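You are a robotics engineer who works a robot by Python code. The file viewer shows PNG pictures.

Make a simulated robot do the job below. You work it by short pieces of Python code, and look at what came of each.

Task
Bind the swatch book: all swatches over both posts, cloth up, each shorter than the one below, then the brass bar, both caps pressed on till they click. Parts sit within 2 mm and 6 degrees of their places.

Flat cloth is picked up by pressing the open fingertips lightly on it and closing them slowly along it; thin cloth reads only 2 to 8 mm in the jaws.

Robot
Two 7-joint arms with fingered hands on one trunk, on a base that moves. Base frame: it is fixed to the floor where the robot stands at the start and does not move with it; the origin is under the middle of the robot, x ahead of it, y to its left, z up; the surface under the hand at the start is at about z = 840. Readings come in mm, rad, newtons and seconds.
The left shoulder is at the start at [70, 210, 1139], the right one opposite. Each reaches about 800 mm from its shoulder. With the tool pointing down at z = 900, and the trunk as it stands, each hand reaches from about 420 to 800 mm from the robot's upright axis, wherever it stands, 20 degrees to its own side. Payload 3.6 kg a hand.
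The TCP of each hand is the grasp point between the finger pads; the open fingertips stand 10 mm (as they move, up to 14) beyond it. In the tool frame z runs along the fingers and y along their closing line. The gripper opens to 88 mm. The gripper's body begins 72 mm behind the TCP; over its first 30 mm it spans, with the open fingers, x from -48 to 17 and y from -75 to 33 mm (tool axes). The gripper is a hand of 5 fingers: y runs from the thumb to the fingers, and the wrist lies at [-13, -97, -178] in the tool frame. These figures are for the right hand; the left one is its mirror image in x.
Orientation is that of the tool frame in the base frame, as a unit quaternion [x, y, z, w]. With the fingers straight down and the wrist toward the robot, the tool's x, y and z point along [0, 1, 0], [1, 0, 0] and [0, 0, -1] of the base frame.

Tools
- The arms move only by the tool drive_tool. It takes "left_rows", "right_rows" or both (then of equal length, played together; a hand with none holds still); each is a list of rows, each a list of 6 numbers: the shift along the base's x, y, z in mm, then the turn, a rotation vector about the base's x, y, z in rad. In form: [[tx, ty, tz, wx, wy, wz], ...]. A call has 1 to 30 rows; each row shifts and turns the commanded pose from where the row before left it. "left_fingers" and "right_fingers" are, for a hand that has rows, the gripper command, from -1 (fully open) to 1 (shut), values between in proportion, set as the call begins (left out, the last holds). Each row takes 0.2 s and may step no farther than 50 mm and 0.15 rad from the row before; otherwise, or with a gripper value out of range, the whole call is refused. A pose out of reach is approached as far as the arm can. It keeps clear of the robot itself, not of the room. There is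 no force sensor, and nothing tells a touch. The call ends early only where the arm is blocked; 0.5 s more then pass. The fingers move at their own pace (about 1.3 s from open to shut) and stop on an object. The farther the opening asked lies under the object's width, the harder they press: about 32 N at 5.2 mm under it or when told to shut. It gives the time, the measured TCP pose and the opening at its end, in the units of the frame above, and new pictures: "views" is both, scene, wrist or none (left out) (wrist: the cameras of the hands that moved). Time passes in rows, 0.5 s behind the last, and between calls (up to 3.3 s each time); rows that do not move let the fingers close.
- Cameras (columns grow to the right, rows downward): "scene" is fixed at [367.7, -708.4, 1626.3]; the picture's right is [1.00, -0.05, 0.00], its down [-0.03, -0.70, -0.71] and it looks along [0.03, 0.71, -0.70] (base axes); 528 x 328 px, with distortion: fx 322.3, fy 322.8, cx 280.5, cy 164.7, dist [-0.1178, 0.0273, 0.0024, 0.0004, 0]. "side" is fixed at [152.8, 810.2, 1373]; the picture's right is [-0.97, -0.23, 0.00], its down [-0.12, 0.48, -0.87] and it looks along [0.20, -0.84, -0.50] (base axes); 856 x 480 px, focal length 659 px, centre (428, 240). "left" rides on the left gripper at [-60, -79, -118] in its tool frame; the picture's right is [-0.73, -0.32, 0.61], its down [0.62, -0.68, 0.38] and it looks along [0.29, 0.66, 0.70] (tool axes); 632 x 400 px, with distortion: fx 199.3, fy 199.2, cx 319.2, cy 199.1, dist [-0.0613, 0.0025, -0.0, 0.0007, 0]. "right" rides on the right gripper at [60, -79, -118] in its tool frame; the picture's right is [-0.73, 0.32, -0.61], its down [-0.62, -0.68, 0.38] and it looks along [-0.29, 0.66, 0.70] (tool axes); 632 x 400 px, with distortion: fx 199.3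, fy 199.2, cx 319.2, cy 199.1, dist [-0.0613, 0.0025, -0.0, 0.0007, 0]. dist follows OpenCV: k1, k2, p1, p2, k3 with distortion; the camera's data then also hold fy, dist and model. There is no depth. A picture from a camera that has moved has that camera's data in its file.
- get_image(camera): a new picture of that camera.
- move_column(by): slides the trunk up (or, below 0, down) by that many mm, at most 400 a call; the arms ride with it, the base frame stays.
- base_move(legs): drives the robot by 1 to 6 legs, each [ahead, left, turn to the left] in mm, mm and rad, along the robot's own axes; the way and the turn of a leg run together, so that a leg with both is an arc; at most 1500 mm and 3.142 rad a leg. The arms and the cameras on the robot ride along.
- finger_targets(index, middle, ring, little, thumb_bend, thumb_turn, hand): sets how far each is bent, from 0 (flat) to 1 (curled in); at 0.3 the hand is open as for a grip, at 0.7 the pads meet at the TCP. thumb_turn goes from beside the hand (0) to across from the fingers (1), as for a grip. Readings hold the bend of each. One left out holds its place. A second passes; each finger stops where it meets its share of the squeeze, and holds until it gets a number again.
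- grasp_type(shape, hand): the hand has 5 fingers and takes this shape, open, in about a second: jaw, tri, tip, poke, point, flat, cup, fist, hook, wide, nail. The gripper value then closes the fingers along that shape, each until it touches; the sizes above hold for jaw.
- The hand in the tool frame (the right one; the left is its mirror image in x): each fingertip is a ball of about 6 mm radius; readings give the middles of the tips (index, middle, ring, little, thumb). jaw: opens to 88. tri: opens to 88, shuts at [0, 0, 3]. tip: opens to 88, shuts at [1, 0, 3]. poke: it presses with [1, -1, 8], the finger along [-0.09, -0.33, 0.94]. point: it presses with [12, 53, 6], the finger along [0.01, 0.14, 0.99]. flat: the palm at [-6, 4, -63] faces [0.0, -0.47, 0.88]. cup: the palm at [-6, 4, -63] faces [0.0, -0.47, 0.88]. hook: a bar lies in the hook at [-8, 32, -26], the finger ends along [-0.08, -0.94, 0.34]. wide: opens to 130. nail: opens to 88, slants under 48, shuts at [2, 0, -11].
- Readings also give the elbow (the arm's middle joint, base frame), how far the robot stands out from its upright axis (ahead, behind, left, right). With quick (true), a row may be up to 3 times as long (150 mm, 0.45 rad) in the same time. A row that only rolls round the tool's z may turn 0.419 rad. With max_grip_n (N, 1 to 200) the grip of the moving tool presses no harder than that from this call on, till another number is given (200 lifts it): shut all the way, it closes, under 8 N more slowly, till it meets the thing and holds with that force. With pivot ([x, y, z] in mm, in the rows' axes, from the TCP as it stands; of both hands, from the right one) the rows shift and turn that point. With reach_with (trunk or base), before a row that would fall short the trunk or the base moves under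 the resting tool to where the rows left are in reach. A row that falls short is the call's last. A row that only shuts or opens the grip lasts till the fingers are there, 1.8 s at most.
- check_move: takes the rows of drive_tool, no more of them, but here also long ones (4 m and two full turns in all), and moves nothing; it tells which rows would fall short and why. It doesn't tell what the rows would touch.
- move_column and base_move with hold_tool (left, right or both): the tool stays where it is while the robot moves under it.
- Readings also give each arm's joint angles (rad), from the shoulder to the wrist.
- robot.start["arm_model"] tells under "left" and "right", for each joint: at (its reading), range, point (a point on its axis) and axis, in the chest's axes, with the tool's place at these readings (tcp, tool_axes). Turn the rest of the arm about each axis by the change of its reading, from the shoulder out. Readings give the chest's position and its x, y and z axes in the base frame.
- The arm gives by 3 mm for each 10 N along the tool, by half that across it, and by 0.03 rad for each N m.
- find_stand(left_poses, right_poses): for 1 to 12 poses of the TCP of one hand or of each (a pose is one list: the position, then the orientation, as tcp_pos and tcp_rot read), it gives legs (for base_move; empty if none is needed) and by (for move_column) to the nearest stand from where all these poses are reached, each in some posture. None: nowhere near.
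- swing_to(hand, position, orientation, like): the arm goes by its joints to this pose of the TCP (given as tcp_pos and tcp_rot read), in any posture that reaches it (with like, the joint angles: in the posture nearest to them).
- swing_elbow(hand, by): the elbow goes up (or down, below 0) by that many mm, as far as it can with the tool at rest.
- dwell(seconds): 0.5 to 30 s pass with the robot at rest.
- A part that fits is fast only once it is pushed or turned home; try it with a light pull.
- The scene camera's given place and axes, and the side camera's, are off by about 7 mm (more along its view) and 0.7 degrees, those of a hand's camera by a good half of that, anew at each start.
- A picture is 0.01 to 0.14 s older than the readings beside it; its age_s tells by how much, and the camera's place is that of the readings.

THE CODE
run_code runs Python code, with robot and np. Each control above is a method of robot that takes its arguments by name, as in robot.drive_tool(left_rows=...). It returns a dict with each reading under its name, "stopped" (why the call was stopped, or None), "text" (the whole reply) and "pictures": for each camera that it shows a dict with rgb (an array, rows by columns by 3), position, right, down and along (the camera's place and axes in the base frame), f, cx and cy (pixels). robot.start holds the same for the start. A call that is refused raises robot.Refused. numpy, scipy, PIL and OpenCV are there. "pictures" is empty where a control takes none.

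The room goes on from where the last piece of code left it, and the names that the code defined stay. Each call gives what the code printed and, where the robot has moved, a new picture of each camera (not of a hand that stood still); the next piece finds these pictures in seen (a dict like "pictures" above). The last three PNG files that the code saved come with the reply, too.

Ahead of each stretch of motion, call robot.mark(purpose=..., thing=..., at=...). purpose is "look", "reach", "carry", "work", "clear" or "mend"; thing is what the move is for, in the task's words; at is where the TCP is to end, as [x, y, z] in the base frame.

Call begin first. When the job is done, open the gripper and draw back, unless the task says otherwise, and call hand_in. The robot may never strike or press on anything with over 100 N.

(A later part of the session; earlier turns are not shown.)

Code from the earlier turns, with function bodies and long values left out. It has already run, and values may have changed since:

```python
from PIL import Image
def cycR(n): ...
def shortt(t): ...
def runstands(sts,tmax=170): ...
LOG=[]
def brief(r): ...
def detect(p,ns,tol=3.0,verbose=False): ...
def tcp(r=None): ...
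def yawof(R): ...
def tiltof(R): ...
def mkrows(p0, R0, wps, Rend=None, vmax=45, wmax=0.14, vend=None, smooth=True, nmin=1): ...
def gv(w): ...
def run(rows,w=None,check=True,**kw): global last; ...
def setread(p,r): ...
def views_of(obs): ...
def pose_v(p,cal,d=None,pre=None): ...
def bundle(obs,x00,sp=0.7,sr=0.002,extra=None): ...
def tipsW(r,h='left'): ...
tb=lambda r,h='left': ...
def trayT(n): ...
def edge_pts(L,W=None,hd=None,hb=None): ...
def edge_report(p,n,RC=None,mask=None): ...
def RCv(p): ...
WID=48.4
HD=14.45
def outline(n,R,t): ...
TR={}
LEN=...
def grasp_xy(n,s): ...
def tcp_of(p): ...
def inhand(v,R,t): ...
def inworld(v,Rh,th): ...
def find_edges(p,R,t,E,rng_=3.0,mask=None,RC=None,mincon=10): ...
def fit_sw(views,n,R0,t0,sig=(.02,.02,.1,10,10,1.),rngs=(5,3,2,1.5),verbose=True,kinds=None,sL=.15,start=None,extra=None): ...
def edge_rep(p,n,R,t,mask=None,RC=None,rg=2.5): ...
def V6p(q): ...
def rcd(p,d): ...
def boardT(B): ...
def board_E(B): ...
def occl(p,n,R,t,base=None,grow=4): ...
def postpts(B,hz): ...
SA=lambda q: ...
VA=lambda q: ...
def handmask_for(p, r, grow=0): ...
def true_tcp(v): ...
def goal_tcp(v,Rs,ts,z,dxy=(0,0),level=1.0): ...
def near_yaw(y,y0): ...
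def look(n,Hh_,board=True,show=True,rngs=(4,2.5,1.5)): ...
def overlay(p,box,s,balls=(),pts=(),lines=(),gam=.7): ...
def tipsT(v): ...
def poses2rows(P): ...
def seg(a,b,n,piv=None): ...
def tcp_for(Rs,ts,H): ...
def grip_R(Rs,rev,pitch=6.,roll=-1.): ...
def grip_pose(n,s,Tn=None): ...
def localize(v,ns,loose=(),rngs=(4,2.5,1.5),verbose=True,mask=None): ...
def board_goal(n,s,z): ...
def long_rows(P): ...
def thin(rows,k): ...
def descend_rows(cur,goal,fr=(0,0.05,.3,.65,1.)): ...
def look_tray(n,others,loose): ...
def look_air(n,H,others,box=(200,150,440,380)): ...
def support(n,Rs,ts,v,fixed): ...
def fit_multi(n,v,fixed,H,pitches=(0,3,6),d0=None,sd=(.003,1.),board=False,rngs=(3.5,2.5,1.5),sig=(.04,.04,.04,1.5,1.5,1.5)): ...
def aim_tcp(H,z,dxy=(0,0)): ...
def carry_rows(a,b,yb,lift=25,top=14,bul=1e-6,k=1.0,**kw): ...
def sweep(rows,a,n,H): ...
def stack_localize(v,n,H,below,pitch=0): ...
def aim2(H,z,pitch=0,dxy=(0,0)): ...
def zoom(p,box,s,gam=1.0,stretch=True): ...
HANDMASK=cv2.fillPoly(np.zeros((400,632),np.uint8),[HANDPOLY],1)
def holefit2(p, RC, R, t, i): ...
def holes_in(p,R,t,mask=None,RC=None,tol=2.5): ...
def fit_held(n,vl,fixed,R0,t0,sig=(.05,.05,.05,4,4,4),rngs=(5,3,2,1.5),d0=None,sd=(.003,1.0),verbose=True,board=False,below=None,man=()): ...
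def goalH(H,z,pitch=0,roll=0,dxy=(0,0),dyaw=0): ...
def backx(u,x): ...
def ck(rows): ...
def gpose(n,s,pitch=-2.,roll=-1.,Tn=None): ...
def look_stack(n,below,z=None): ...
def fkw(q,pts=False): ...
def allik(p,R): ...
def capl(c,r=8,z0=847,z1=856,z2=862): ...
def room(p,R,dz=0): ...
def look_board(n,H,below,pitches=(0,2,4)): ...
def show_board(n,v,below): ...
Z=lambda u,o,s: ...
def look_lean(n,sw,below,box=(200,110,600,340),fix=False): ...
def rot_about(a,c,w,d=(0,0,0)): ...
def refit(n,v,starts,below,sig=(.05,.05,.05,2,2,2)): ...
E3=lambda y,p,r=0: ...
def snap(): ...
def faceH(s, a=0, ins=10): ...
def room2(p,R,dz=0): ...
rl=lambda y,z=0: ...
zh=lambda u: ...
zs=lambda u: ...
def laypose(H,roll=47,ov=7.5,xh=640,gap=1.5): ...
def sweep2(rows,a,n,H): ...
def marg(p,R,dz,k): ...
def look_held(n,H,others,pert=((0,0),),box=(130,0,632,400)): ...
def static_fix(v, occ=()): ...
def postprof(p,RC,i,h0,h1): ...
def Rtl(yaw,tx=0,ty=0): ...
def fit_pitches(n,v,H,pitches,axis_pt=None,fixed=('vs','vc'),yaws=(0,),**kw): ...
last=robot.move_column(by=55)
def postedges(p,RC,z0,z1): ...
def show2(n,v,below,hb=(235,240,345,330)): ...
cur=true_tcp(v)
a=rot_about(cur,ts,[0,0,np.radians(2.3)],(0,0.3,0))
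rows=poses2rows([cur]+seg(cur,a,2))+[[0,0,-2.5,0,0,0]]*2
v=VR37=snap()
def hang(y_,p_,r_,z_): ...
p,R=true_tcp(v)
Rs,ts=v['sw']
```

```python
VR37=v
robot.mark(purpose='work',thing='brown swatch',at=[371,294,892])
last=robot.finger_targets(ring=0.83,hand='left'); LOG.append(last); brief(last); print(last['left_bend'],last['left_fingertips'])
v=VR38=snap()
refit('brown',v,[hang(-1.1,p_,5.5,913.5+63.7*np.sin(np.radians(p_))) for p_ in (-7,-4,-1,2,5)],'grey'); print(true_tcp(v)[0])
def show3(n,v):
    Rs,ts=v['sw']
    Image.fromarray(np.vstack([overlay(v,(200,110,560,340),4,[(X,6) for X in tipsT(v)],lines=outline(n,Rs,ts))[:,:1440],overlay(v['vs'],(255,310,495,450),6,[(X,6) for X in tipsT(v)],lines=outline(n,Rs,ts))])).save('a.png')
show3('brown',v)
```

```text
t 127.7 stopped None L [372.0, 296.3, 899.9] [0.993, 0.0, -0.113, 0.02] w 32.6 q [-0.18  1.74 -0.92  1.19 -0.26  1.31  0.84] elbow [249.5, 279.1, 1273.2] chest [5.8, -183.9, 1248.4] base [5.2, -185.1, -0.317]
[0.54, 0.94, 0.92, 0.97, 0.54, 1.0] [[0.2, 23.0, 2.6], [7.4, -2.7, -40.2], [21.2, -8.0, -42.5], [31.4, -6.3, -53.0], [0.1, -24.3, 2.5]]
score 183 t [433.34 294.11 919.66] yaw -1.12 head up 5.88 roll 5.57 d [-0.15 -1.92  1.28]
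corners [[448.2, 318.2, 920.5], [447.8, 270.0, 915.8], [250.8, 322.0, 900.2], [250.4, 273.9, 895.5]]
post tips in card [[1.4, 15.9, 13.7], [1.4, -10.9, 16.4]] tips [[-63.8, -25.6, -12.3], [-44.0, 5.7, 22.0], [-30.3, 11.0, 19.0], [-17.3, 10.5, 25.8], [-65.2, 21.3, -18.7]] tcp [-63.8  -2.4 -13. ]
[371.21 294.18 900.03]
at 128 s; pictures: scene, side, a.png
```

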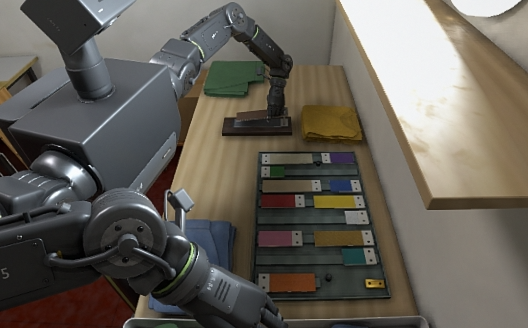

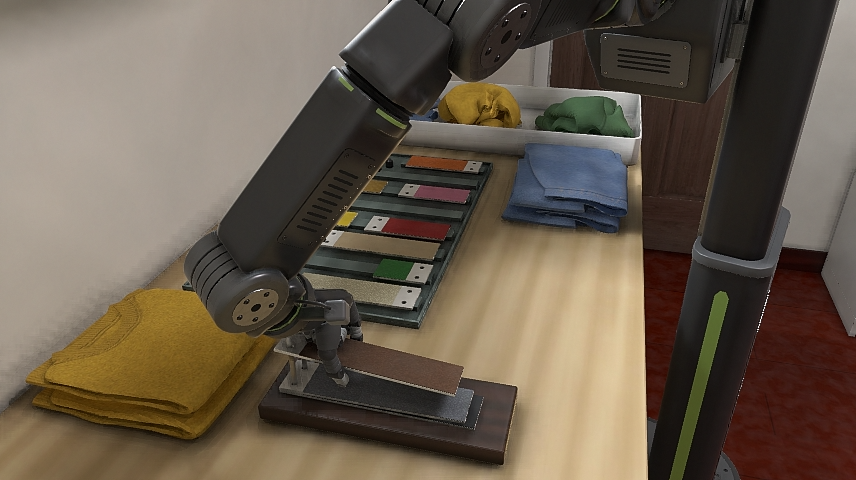

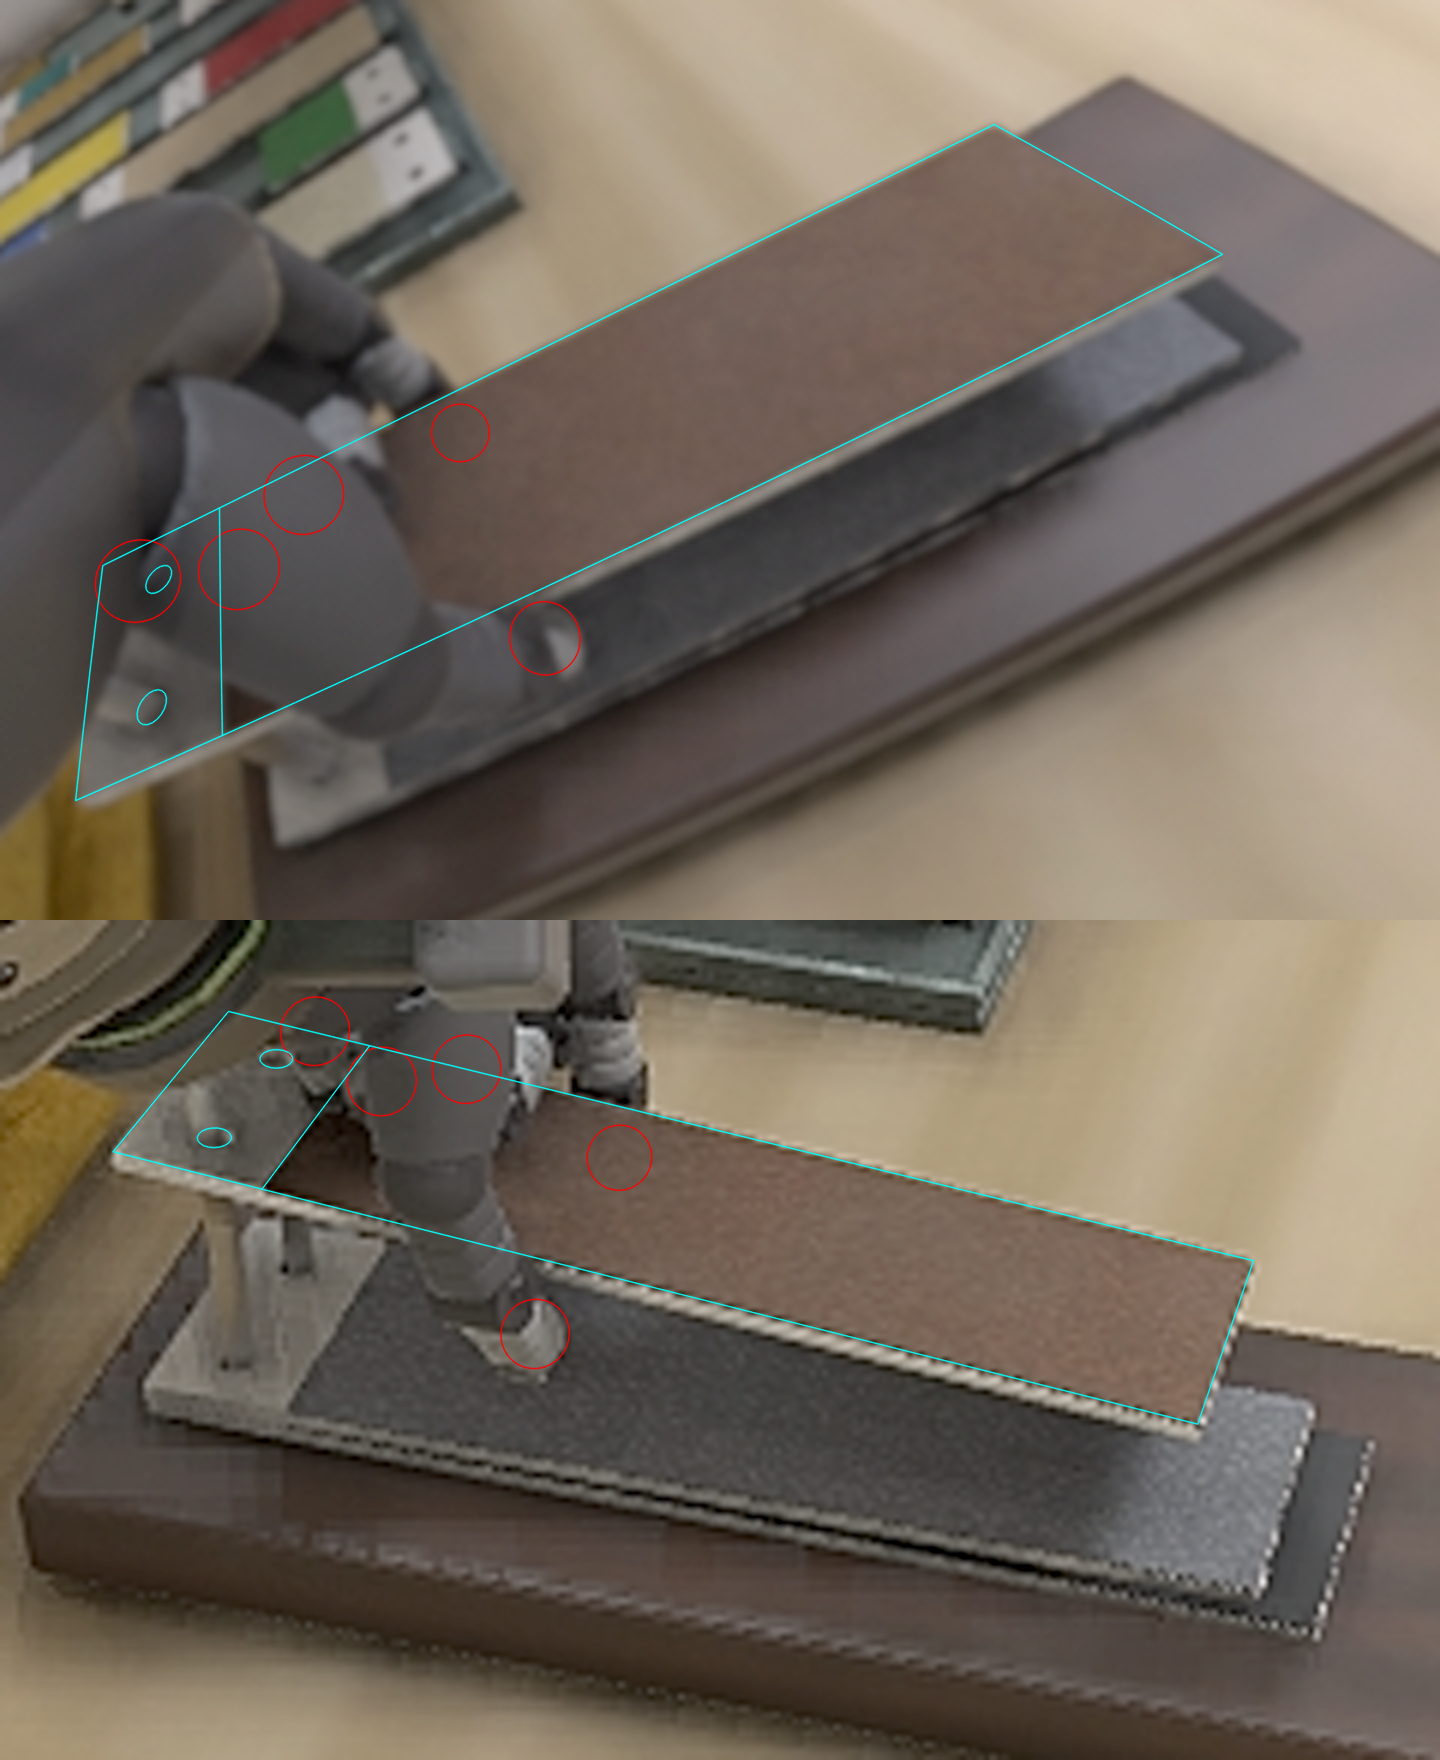

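```python
last=robot.finger_targets(index=0.41,thumb_bend=0.41,hand='left'); LOG.append(last); brief(last); print(last['left_bend'],last['left_fingertips'])
v=VR39=snap()
refit('brown',v,[hang(-1.2,p_,0,872.6+184*np.sin(np.radians(p_))) for p_ in (0,4,8,11,13,15)],'grey'); print(true_tcp(v)[0])
show3('brown',v)
```

```text
t 129.1 stopped None L [371.9, 296.3, 900.0] [0.993, 0.0, -0.113, 0.02] w 61.9 q [-0.18  1.74 -0.92  1.19 -0.26  1.31  0.84] elbow [249.5, 279.1, 1273.2] chest [5.6, -184.0, 1248.4] base [5.2, -185.1, -0.317]
[0.41, 0.94, 0.87, 0.97, 0.4, 1.0] [[-5.2, 37.5, 3.2], [7.4, -2.7, -40.2], [21.0, -11.4, -32.2], [31.4, -6.3, -53.0], [3.1, -37.4, 1.9]]
score 219 t [433.64 295.25 873.58] yaw -1.63 head up -0.49 roll 1.52 d [-2.74 -2.44 -0.43]
corners [[448.8, 319.1, 871.1], [447.4, 270.7, 869.8], [250.3, 324.8, 872.8], [249.0, 276.4, 871.5]]
post tips in card [[-1.1, 14.9, 61.0], [-0.9, -12.0, 61.7]] tips [[-69.8, -40.5, 24.9], [-49.7, 3.0, 61.8], [-38.3, 11.4, 50.5], [-23.6, 8.0, 68.9], [-63.8, 34.4, 19.3]] tcp [-65.2  -2.8  24.4]
[368.54 293.68 898.42]
at 129 s; pictures: scene, left, side, a.png
```

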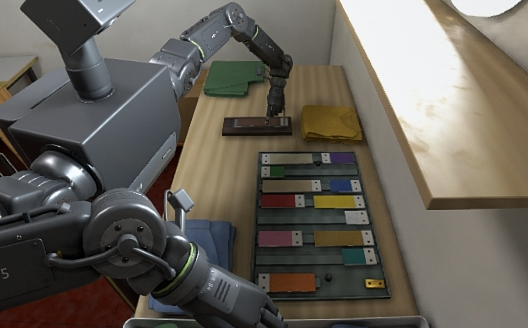

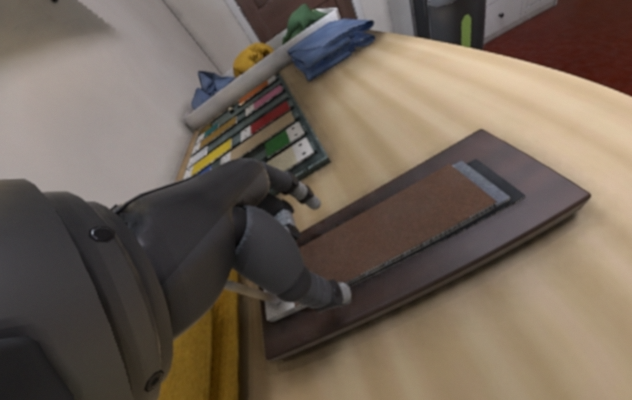

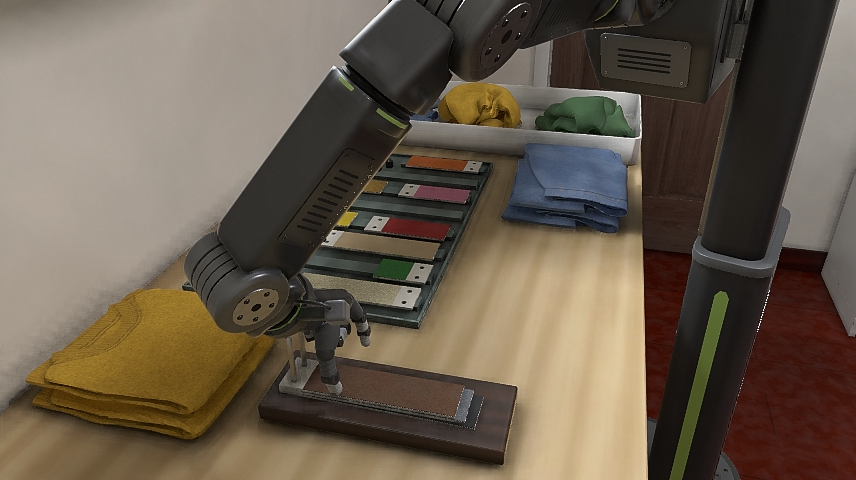

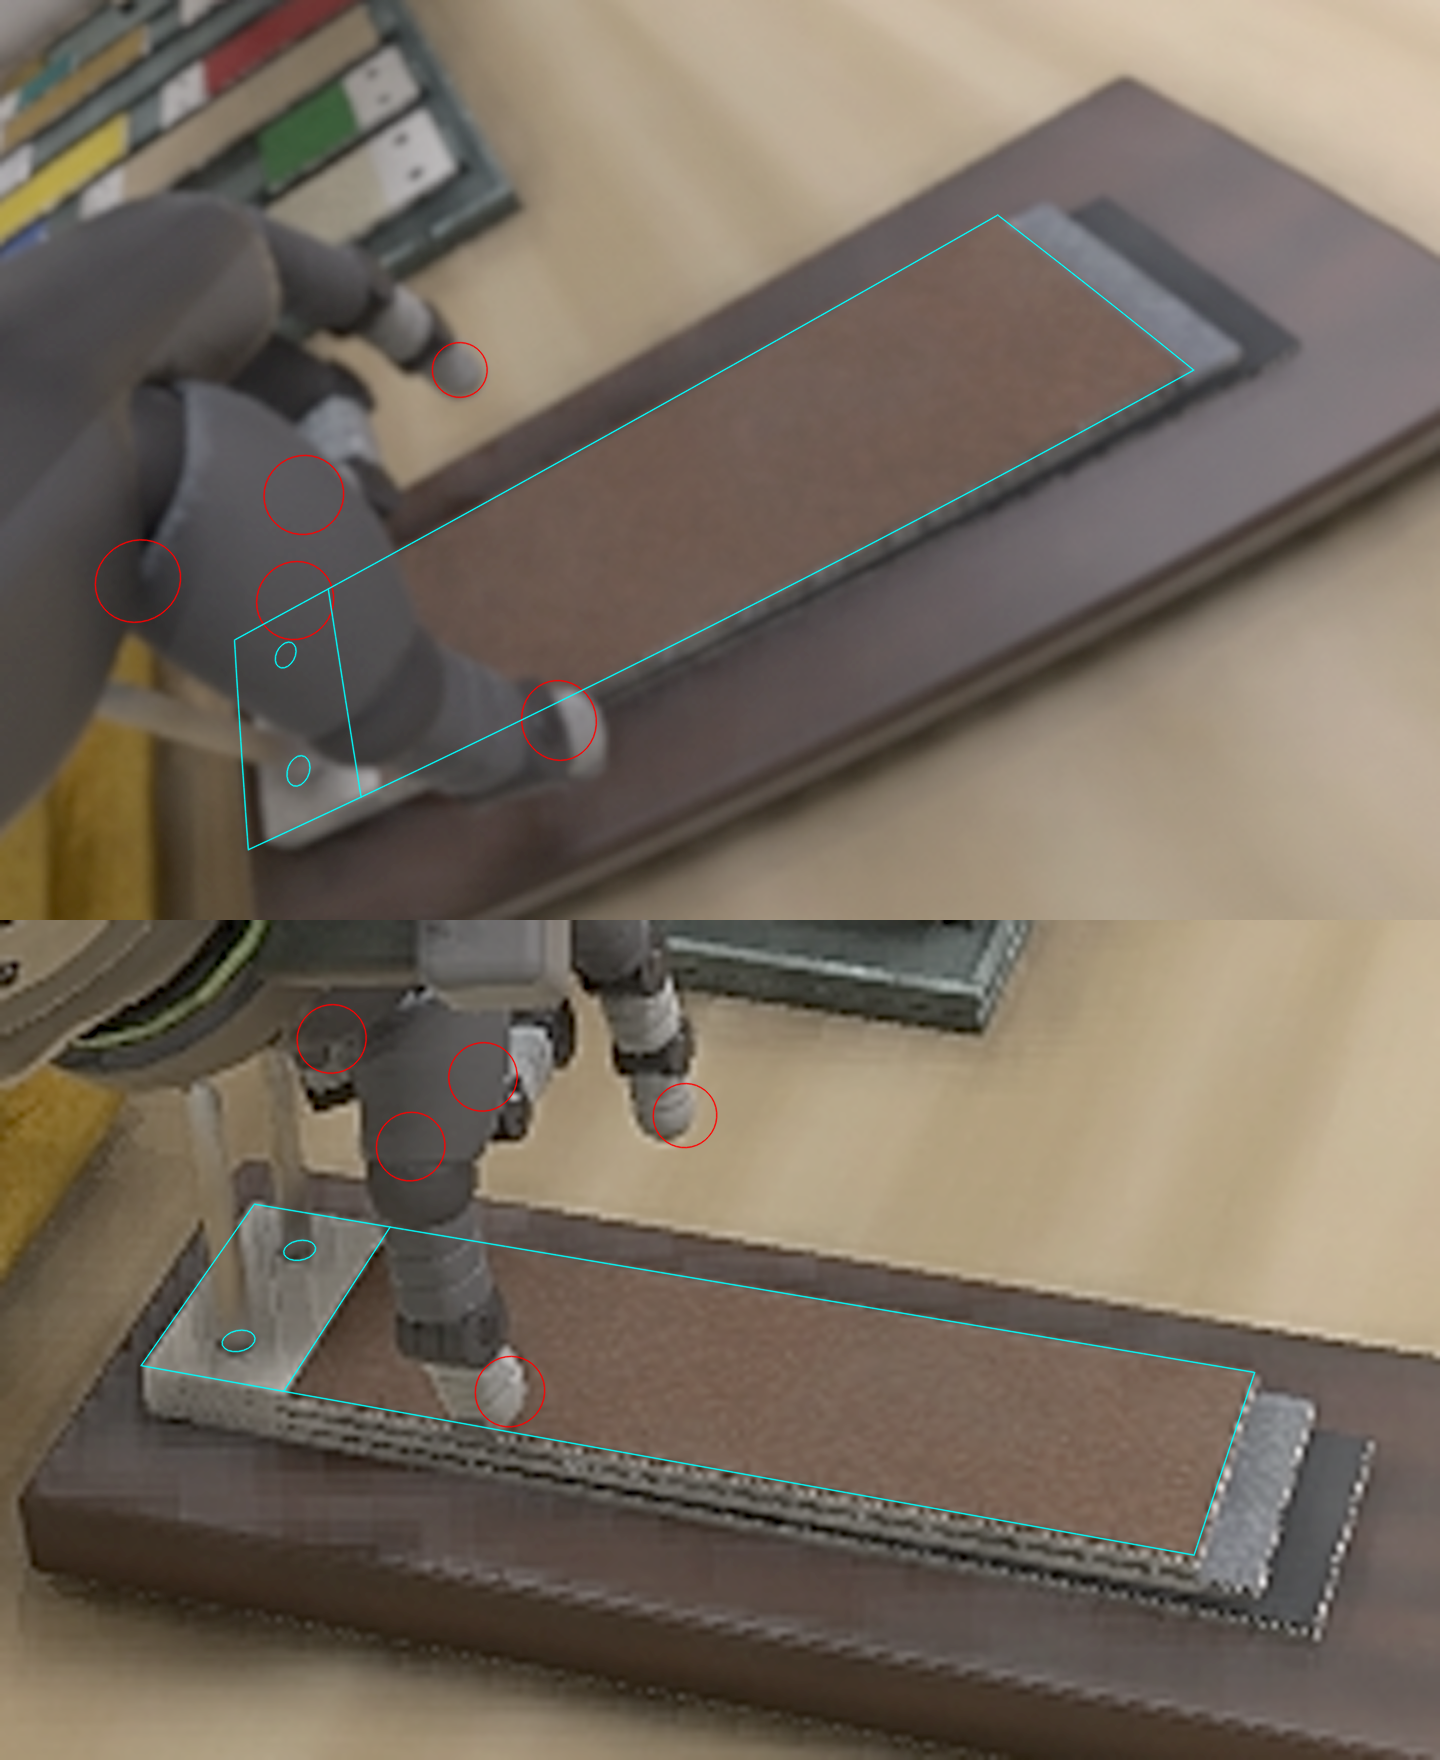

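```python
vs_=look_stack('brown','grey'); TR['brown']=(E3(np.degrees(np.arctan2(vs_['sw'][0][1,0],vs_['sw'][0][0,0])),0,0),np.r_[vs_['sw'][1][:2],872.6]); BELOW='brown'
cur=true_tcp(VR38); Cp=np.array(last['chest position'])
def com(n): return LEN[n]/2-HD
g=gpose('tan',com('tan')+3,4.,-0.9); print(g[0],yawof(g[1]),np.degrees(tiltof(g[1])))
hv=(g[0]+[0,0,14],g[1])
rows=mkrows(cur[0],cur[1],[(363,270,914,-90),(378,150,918,-91),(425,10,897,-91.5),(*hv[0],near_yaw(yawof(g[1]),-90))],Rend=g[1],vmax=42)
print(len(rows),ck(rows))
print(ck(rows+[[0,0,-14,0,0,0]]))
print(ck(rows+[[0,0,-14,0,0,0],[0,0,30,0,0,0],[167,-260,-30,0,0,0]]))
for k in np.linspace(0,len(rows),6).astype(int)[1:]:
    p=cur[0]+np.array(rows)[:k,:3].sum(0); print(p.round(),room2(p,Rtl(-91,-1,13-9*k/len(rows))))
```

```text
brown t [433.98 294.89 872.74] yaw -1.14 head up -0.04 roll 0.16 sd [0.16 0.16 0.21 0.18 0.31 0.25] n [(169, 0)] med 0.13
[438.84 -23.13 859.87] -91.62857066200299 [-0.78  4.02 -0.  ]
10 OK
OK
OK
[364. 249. 915.] ['k0 psi -1.22..0.52 best 0.32 q [-0.4  2.  -0.9  1.5  0.   1.1  0.7] el [ 279.  256. 1329.]', 'k1 psi -1.22..0.52 best 0.22 q [ 0.7  1.8 -1.5  1.5  2.6 -1.2 -2.1] el [ 205.  293. 1285.]', 'k2 psi -0.35..0.70 best 0.25 q [2.6 1.1 2.3 1.5 0.1 1.1 0.6] el [ 292.  247. 1332.]', 'k3 psi 0.00..0.52 best 0.18 q [ 2.3  1.   2.4  1.5 -2.7 -1.2 -2.8] el [ 342.  208. 1332.]']
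[375. 166. 918.] ['k0 psi -1.57..0.52 best 0.56 q [-0.3  2.  -0.8  1.8 -0.1  0.9  0.9] el [ 274.  253. 1344.]', 'k1 psi -1.57..0.35 best 0.40 q [ 0.9  1.8 -1.6  1.8  2.4 -1.  -1.8] el [ 197.  296. 1278.]', 'k2 psi -1.57..0.79 best 0.22 q [2.  0.6 2.3 1.8 1.  1.2 0.1] el [ 408.  109. 1336.]', 'k3 psi -1.57..0.35 best 0.14 q [ 2.3  0.8  2.4  1.8 -2.5 -1.  -2.8] el [ 367.  165. 1359.]']
[396.  86. 913.] ['k0 psi -1.40..0.17 best 0.59 q [ 0.2  1.7 -0.9  1.9 -0.7  0.8  1.5] el [ 239.  284. 1282.]', 'k1 psi -1.40..0.17 best 0.53 q [ 0.6  1.7 -1.3  1.9  2.3 -0.8 -1.5] el [ 228.  289. 1266.]', 'k2 psi -1.75..0.79 best 0.21 q [-0.9  1.3  0.6  1.9 -1.2  1.1  1.8] el [ 178.  293. 1180.]', 'k3 psi -1.75..0.26 best 0.21 q [-0.9  1.3  0.6  1.9  2.  -1.1 -1.3] el [ 178.  293. 1180.]']
[425.   9. 897.] ['k0 psi -1.05..-0.09 best 0.28 q [-0.9  2.  -0.   1.9 -0.2  0.5  1.3] el [ 334.  222. 1310.]', 'k1 psi -1.05..-0.09 best 0.26 q [-0.9  1.9  0.1  1.9  2.6 -0.5 -1.6] el [ 313.  245. 1285.]', 'k2 psi -2.01..0.79 best 0.57 q [ 0.2  1.5 -0.8  1.9 -1.1  0.8  1.9] el [ 259.  275. 1207.]', 'k3 psi -2.01..-1.13 best 0.57 q [ 0.2  1.5 -0.8  1.9  2.  -0.8 -1.2] el [ 259.  275. 1207.]']
[439. -23. 874.] ['k0 psi -0.79..-0.09 best 0.08 q [-1.1  2.3  0.   1.9  0.5  0.4  0.7] el [ 388.  156. 1319.]', 'k1 psi -0.79..-0.09 best 0.08 q [-1.1  2.3  0.   1.9 -2.6 -0.4 -2.5] el [ 388.  156. 1319.]', 'k2 psi -2.09..0.87 best 0.61 q [ 0.4  1.4 -1.   1.9 -1.3  0.8  2. ] el [ 276.  260. 1176.]', 'k3 psi -2.09..-1.05 best 0.61 q [ 0.4  1.4 -1.   1.9  1.9 -0.8 -1.1] el [ 276.  260. 1176.]']
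at 129 s; pictures: scene, side, a.png
```

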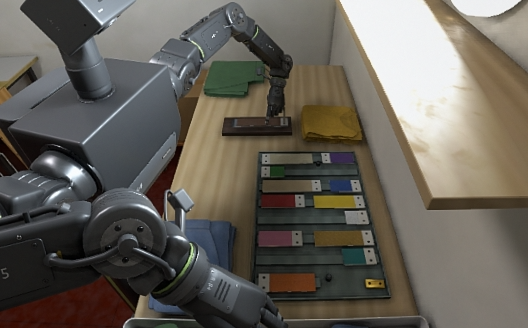

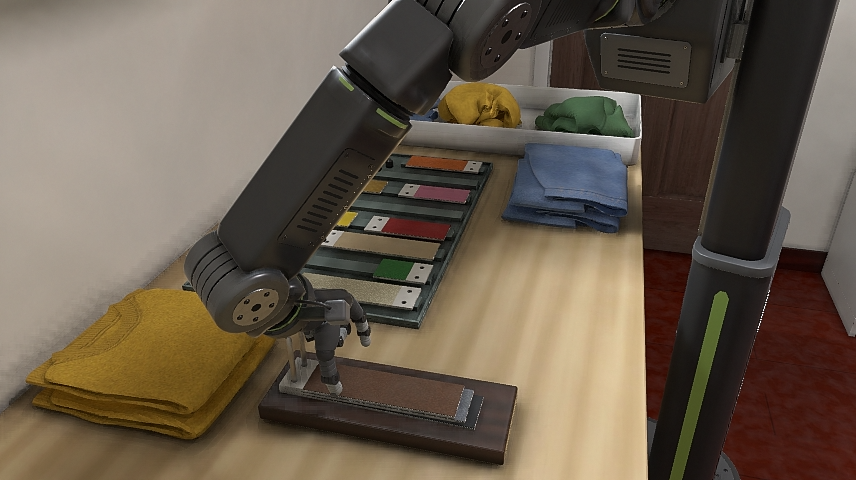

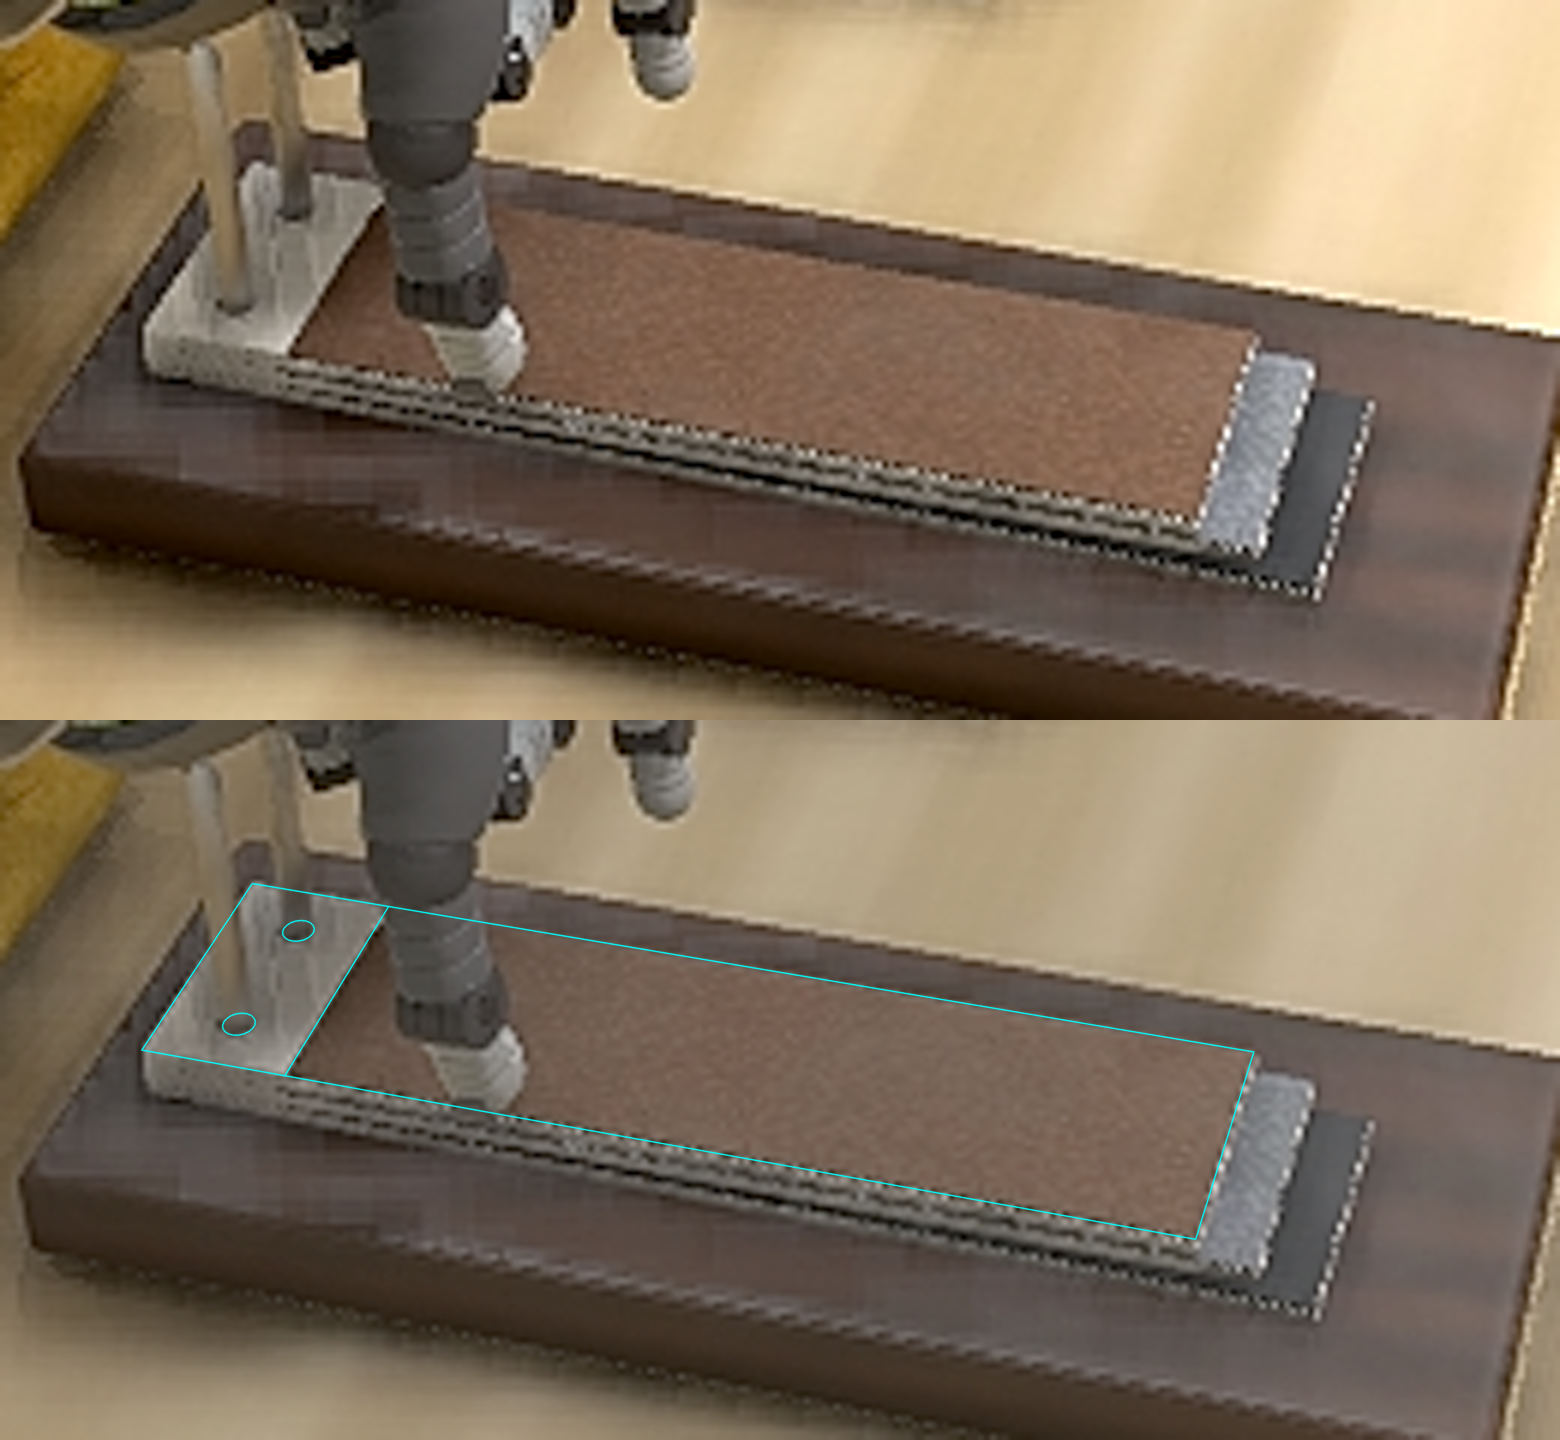

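```python
print(TR['grey'][1],TR['black'][1])
AIM=np.array([433.55,294.9])
INTRAY=['tan','cream','ochre','yellow','orange','red','pink','purple','blue','teal','green','white']
CAPS={'cap1':np.array([541.,80.]),'cap2':np.array([515.5,-338.5])}
def gaps(n,s):
    # free room (mm) beside the card at s, on the world +y (thumb) and -y (index) side
    Rs,ts=TR[n]; c=ts+Rs@[-s,0,0]; ey=Rs[:,1]*np.sign(Rs[1,1]); out=[]
    for sg in (1,-1):
        free=30.
        for d in np.arange(0,30,.25):
            hit=False
            for dx in (-5,0,5):
                X=c+sg*ey*(WID/2+d)+Rs[:,0]*dx
                for m in INTRAY:
                    if m==n: continue
                    q=(X-TR[m][1])@TR[m][0]
                    if HD-LEN[m]<=q[0]<=HD and abs(q[1])<=WID/2: hit=True
                for cp in CAPS.values():
                    if np.linalg.norm(X[:2]-cp)<7.3: hit=True
            if hit: free=d; break
        out.append(free)
    return out
for n in INTRAY: print(n,round(com(n),1),gaps(n,com(n)+3),(TR[n][1]+TR[n][0]@[-com(n)-3,0,0]).round())
def pickpose(n,s,Tn=None,tilt=4.,half=32.3):
    g=gpose(n,s,tilt,-0.9,Tn); a,b=gaps(n,s); off=0.
    if b<2*(half-WID/2): off=half-WID/2-b/2
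    if a<2*(half-WID/2): off=off-(half-WID/2-a/2) if off==0 else (off-(half-WID/2-a/2))/2
    return g[0]+[0,off,0],g[1]
g=pickpose('tan',com('tan')+3); print(g[0])
hv=(g[0]+[0,0,13],g[1])
robot.mark(purpose='reach',thing='tan swatch',at=[float(x) for x in g[0]])
rows=mkrows(cur[0],cur[1],[(363,270,914,-90),(378,150,918,-91),(425,12,897,-91.5),(*hv[0],near_yaw(yawof(g[1]),-90))],Rend=g[1],vmax=42)
run(rows,w=52); print(last['left_shape'],last['left_fingertips'])
v=VT1=look_tray('tan',['red','green','cream','pink'],('tan',))
```

```text
[433.4 295.5 869.6] [433.15 295.6  866.6 ]
tan 79.1 [30.0, np.float64(14.25)] [439. -23. 859.]
cream 73.8 [30.0, 30.0] [437. 103. 859.]
ochre 68.3 [30.0, np.float64(9.25)] [ 571. -224.  859.]
yellow 62.8 [np.float64(16.5), 30.0] [580. -94. 859.]
orange 57.2 [30.0, 30.0] [ 411. -348.  859.]
red 51.6 [np.float64(14.25), 30.0] [408. -85. 859.]
pink 46.2 [30.0, 30.0] [ 394. -218.  859.]
purple 40.8 [30.0, 30.0] [614.  99. 859.]
blue 35.2 [30.0, np.float64(16.5)] [611. -30. 859.]
teal 29.9 [np.float64(9.25), 30.0] [ 603. -283.  859.]
green 24.4 [np.float64(14.25), np.float64(14.75)] [386.  41. 859.]
white 19.3 [np.float64(11.0), np.float64(22.5)] [ 622. -155.  859.]
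[438.84 -22.16 859.87]
t 131.7 None [437.5 -19.8 872. ] yaw -91.61 tilt [-0.51  4.25] w 52.2 q [-1.14  2.01  0.26  1.9  -0.39  0.4   1.4 ] el [ 350.  214. 1280.] chest 1251.0
tip [[0.3, 32.3, 3.2], [6.8, -2.8, -40.3], [21.8, -6.1, -46.1], [30.6, -7.6, -52.4], [0.0, -32.1, 3.3]]
d [0.18 0.13 0.09] [-0.57 -1.09  1.36] sd [0.1  0.12 0.09] true tcp [436.3  -21.   872.39] {'tan': (89, 1, [-0.3, -0.9, -0.0]), 'red': (50, 0, [0.0, -0.0, 0.0]), 'green': (110, 2, [-0.1, -0.2, -0.0]), 'cream': (27, 1, [0.0, 0.3, 0.0]), 'pink': (114, 2, [0.0, -0.0, 0.0])}
tcp in swatch frame [-84.48   2.94  13.67] tips [[-84.4, -29.4, 10.7], [-74.7, 6.0, 53.3], [-59.3, 9.3, 58.0], [-50.0, 10.9, 63.6], [-84.7, 35.0, 10.2]]
at 132 s; pictures: scene, left, side, a.png
```

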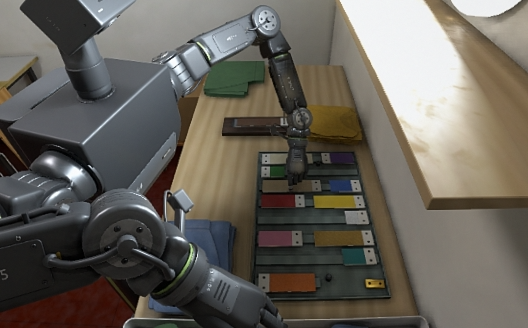

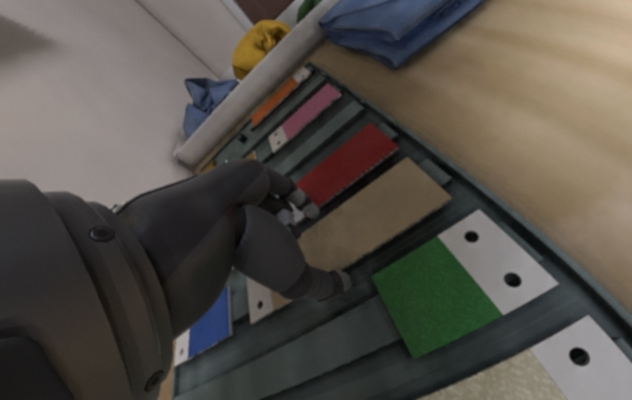

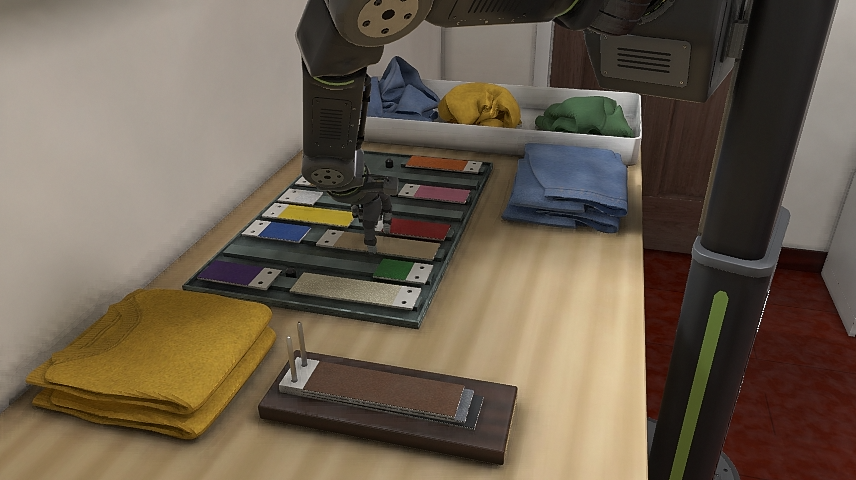

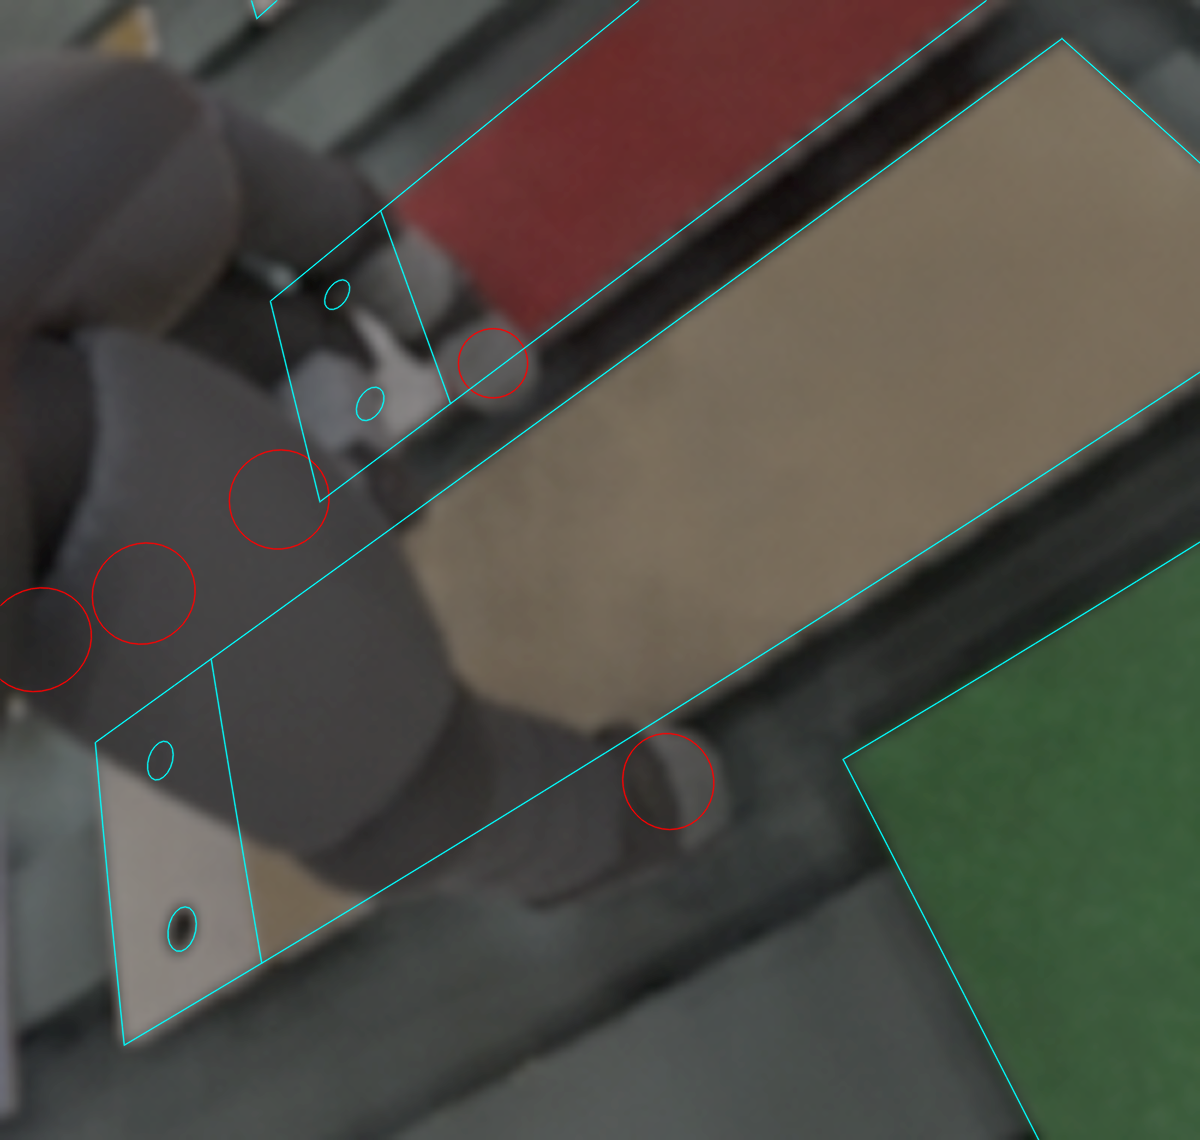

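```python
Z0=1.0
cur=true_tcp(v); TR['tan']=v['sw']; g=pickpose('tan',com('tan')+3); print(g[0]-cur[0])
rows=descend_rows(cur,g,fr=(0.05,.35,.75,1.))
run(rows)
v=VT2=look_tray('tan',['red','green','cream','pink'],('tan',))
```

```text
[  2.24  -1.53 -12.67]
t 133.0 None [441.8 -22.6 859.1] yaw -91.61 tilt [-1.21  3.8 ] w 52.2 q [-1.17  2.14  0.17  1.86  0.09  0.37  0.97] el [ 374.  187. 1289.] chest 1250.4
d [0.15 0.13 0.07] [-0.88 -1.24  1.53] sd [0.1  0.15 0.08] true tcp [440.48 -22.88 860.98] {'tan': (82, 1, [0.1, 0.4, 0.1]), 'red': (51, 0, [0.0, -0.0, 0.0]), 'green': (115, 2, [-0.0, 0.1, -0.0]), 'cream': (7, 0, [-0.0, 0.0, -0.0]), 'pink': (110, 1, [-0.0, -0.1, 0.0])}
tcp in swatch frame [-80.29   0.91   2.25] tips [[-80.3, -31.4, -0.4], [-70.8, 4.4, 42.0], [-55.5, 7.7, 46.7], [-46.3, 9.3, 52.4], [-80.5, 32.9, -1.6]]
at 133 s; pictures: scene, left, side, a.png
```

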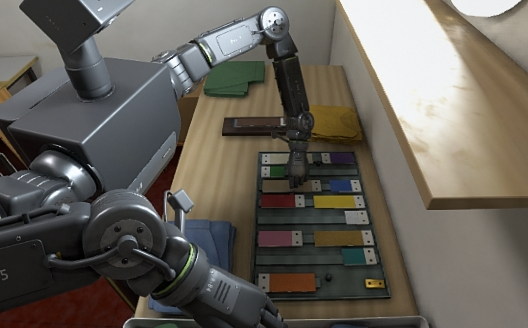

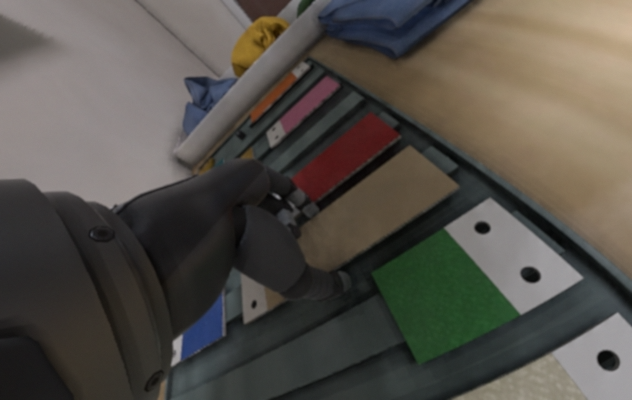

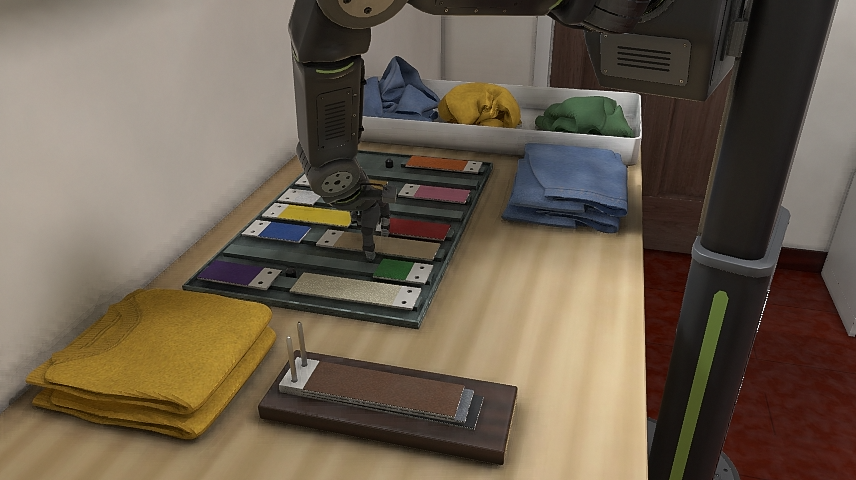

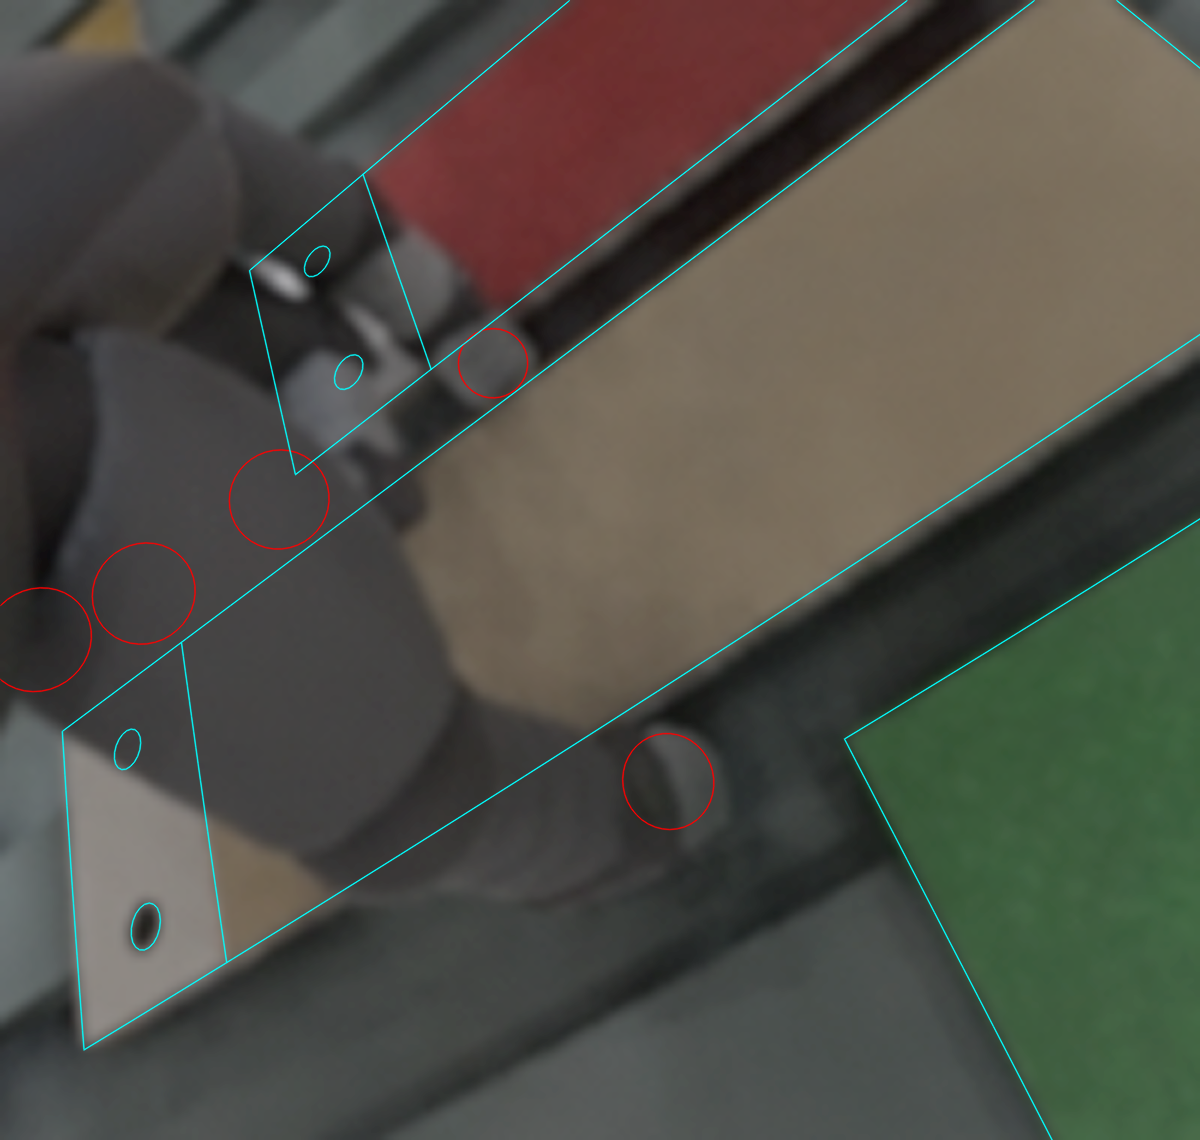

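```python
run([[-0.8,0,-1.0,0.006,0,0]])
v=VT3=look_tray('tan',['red','green','cream','pink'],('tan',))
if -0.2<(true_tcp(v)[0][2]-858.7)<1.7:
    run([[0,0,0,0,0,0]],w=39,max_grip_n=14); print(last['left_fingertips'])
    v=VT4=look_tray('tan',['red','green','cream','pink'],('tan',))
    Rs,ts=fit_sw([(v,HANDMASK,rcd(v,v['d']))],'tan',*v['sw'],sig=(.05,.003,.03,3,3,.7),rngs=(3,2,1.5)); print(((tipsT(v)-ts)@Rs).round(1)[[0,4]])
```

```text
t 134.0 None [438.9 -22.3 859. ] yaw -91.61 tilt [-1.21  3.57] w 52.2 q [-1.17  2.14  0.17  1.87  0.09  0.37  0.97] el [ 372.  185. 1292.] chest 1250.3
d [0.21 0.21 0.02] [ 0.44 -0.87  1.51] sd [0.1  0.15 0.08] true tcp [439.32 -22.83 860.38] {'tan': (84, 1, [0.0, 0.3, 0.1]), 'red': (50, 0, [0.0, -0.0, 0.0]), 'green': (115, 2, [-0.0, 0.1, -0.1]), 'cream': (9, 0, [-0.0, 0.0, -0.0]), 'pink': (113, 1, [0.0, -0.1, 0.0])}
tcp in swatch frame [-81.43   0.95   1.66] tips [[-81.4, -31.4, -1.0], [-72.0, 4.5, 41.4], [-56.6, 7.8, 46.1], [-47.5, 9.4, 51.8], [-81.6, 33.0, -2.2]]
t 135.2 None [438.9 -22.2 859. ] yaw -91.61 tilt [-1.21  3.57] w 41.3 q [-1.17  2.14  0.17  1.86  0.09  0.37  0.97] el [ 372.  185. 1292.] chest 1250.3
[[-1.0, 27.2, 2.7], [7.7, -2.5, -44.5], [21.7, -6.2, -51.3], [29.6, -5.6, -55.1], [-0.5, -27.4, 2.6]]
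d [0.21 0.2  0.03] [ 0.45 -1.07  1.37] sd [0.1  0.14 0.08] true tcp [439.32 -23.03 860.24] {'tan': (84, 1, [-0.0, -0.1, -0.9]), 'red': (50, 0, [0.1, -0.0, 0.0]), 'green': (114, 2, [-0.0, -0.2, -0.1]), 'cream': (17, 0, [-0.0, 0.3, -0.0]), 'pink': (111, 2, [-0.0, -0.1, 0.0])}
tcp in swatch frame [-81.38  -0.19   1.51] tips [[-82.1, -27.4, -0.6], [-70.8, 3.3, 45.4], [-56.5, 7.3, 51.2], [-48.3, 6.9, 54.5], [-82.5, 27.1, -1.5]]
tan t [520.78 -26.49 858.73] yaw -2.93 head up -0.24 roll -0.86 sd [0.3  0.13 0.11 0.16 0.18 0.15] n [(115, 1)] med 0.38
[[-82.1 -28.   -1.4]
 [-82.8  26.6  -1.5]]
at 135 s; pictures: scene, left, side, a.png
```

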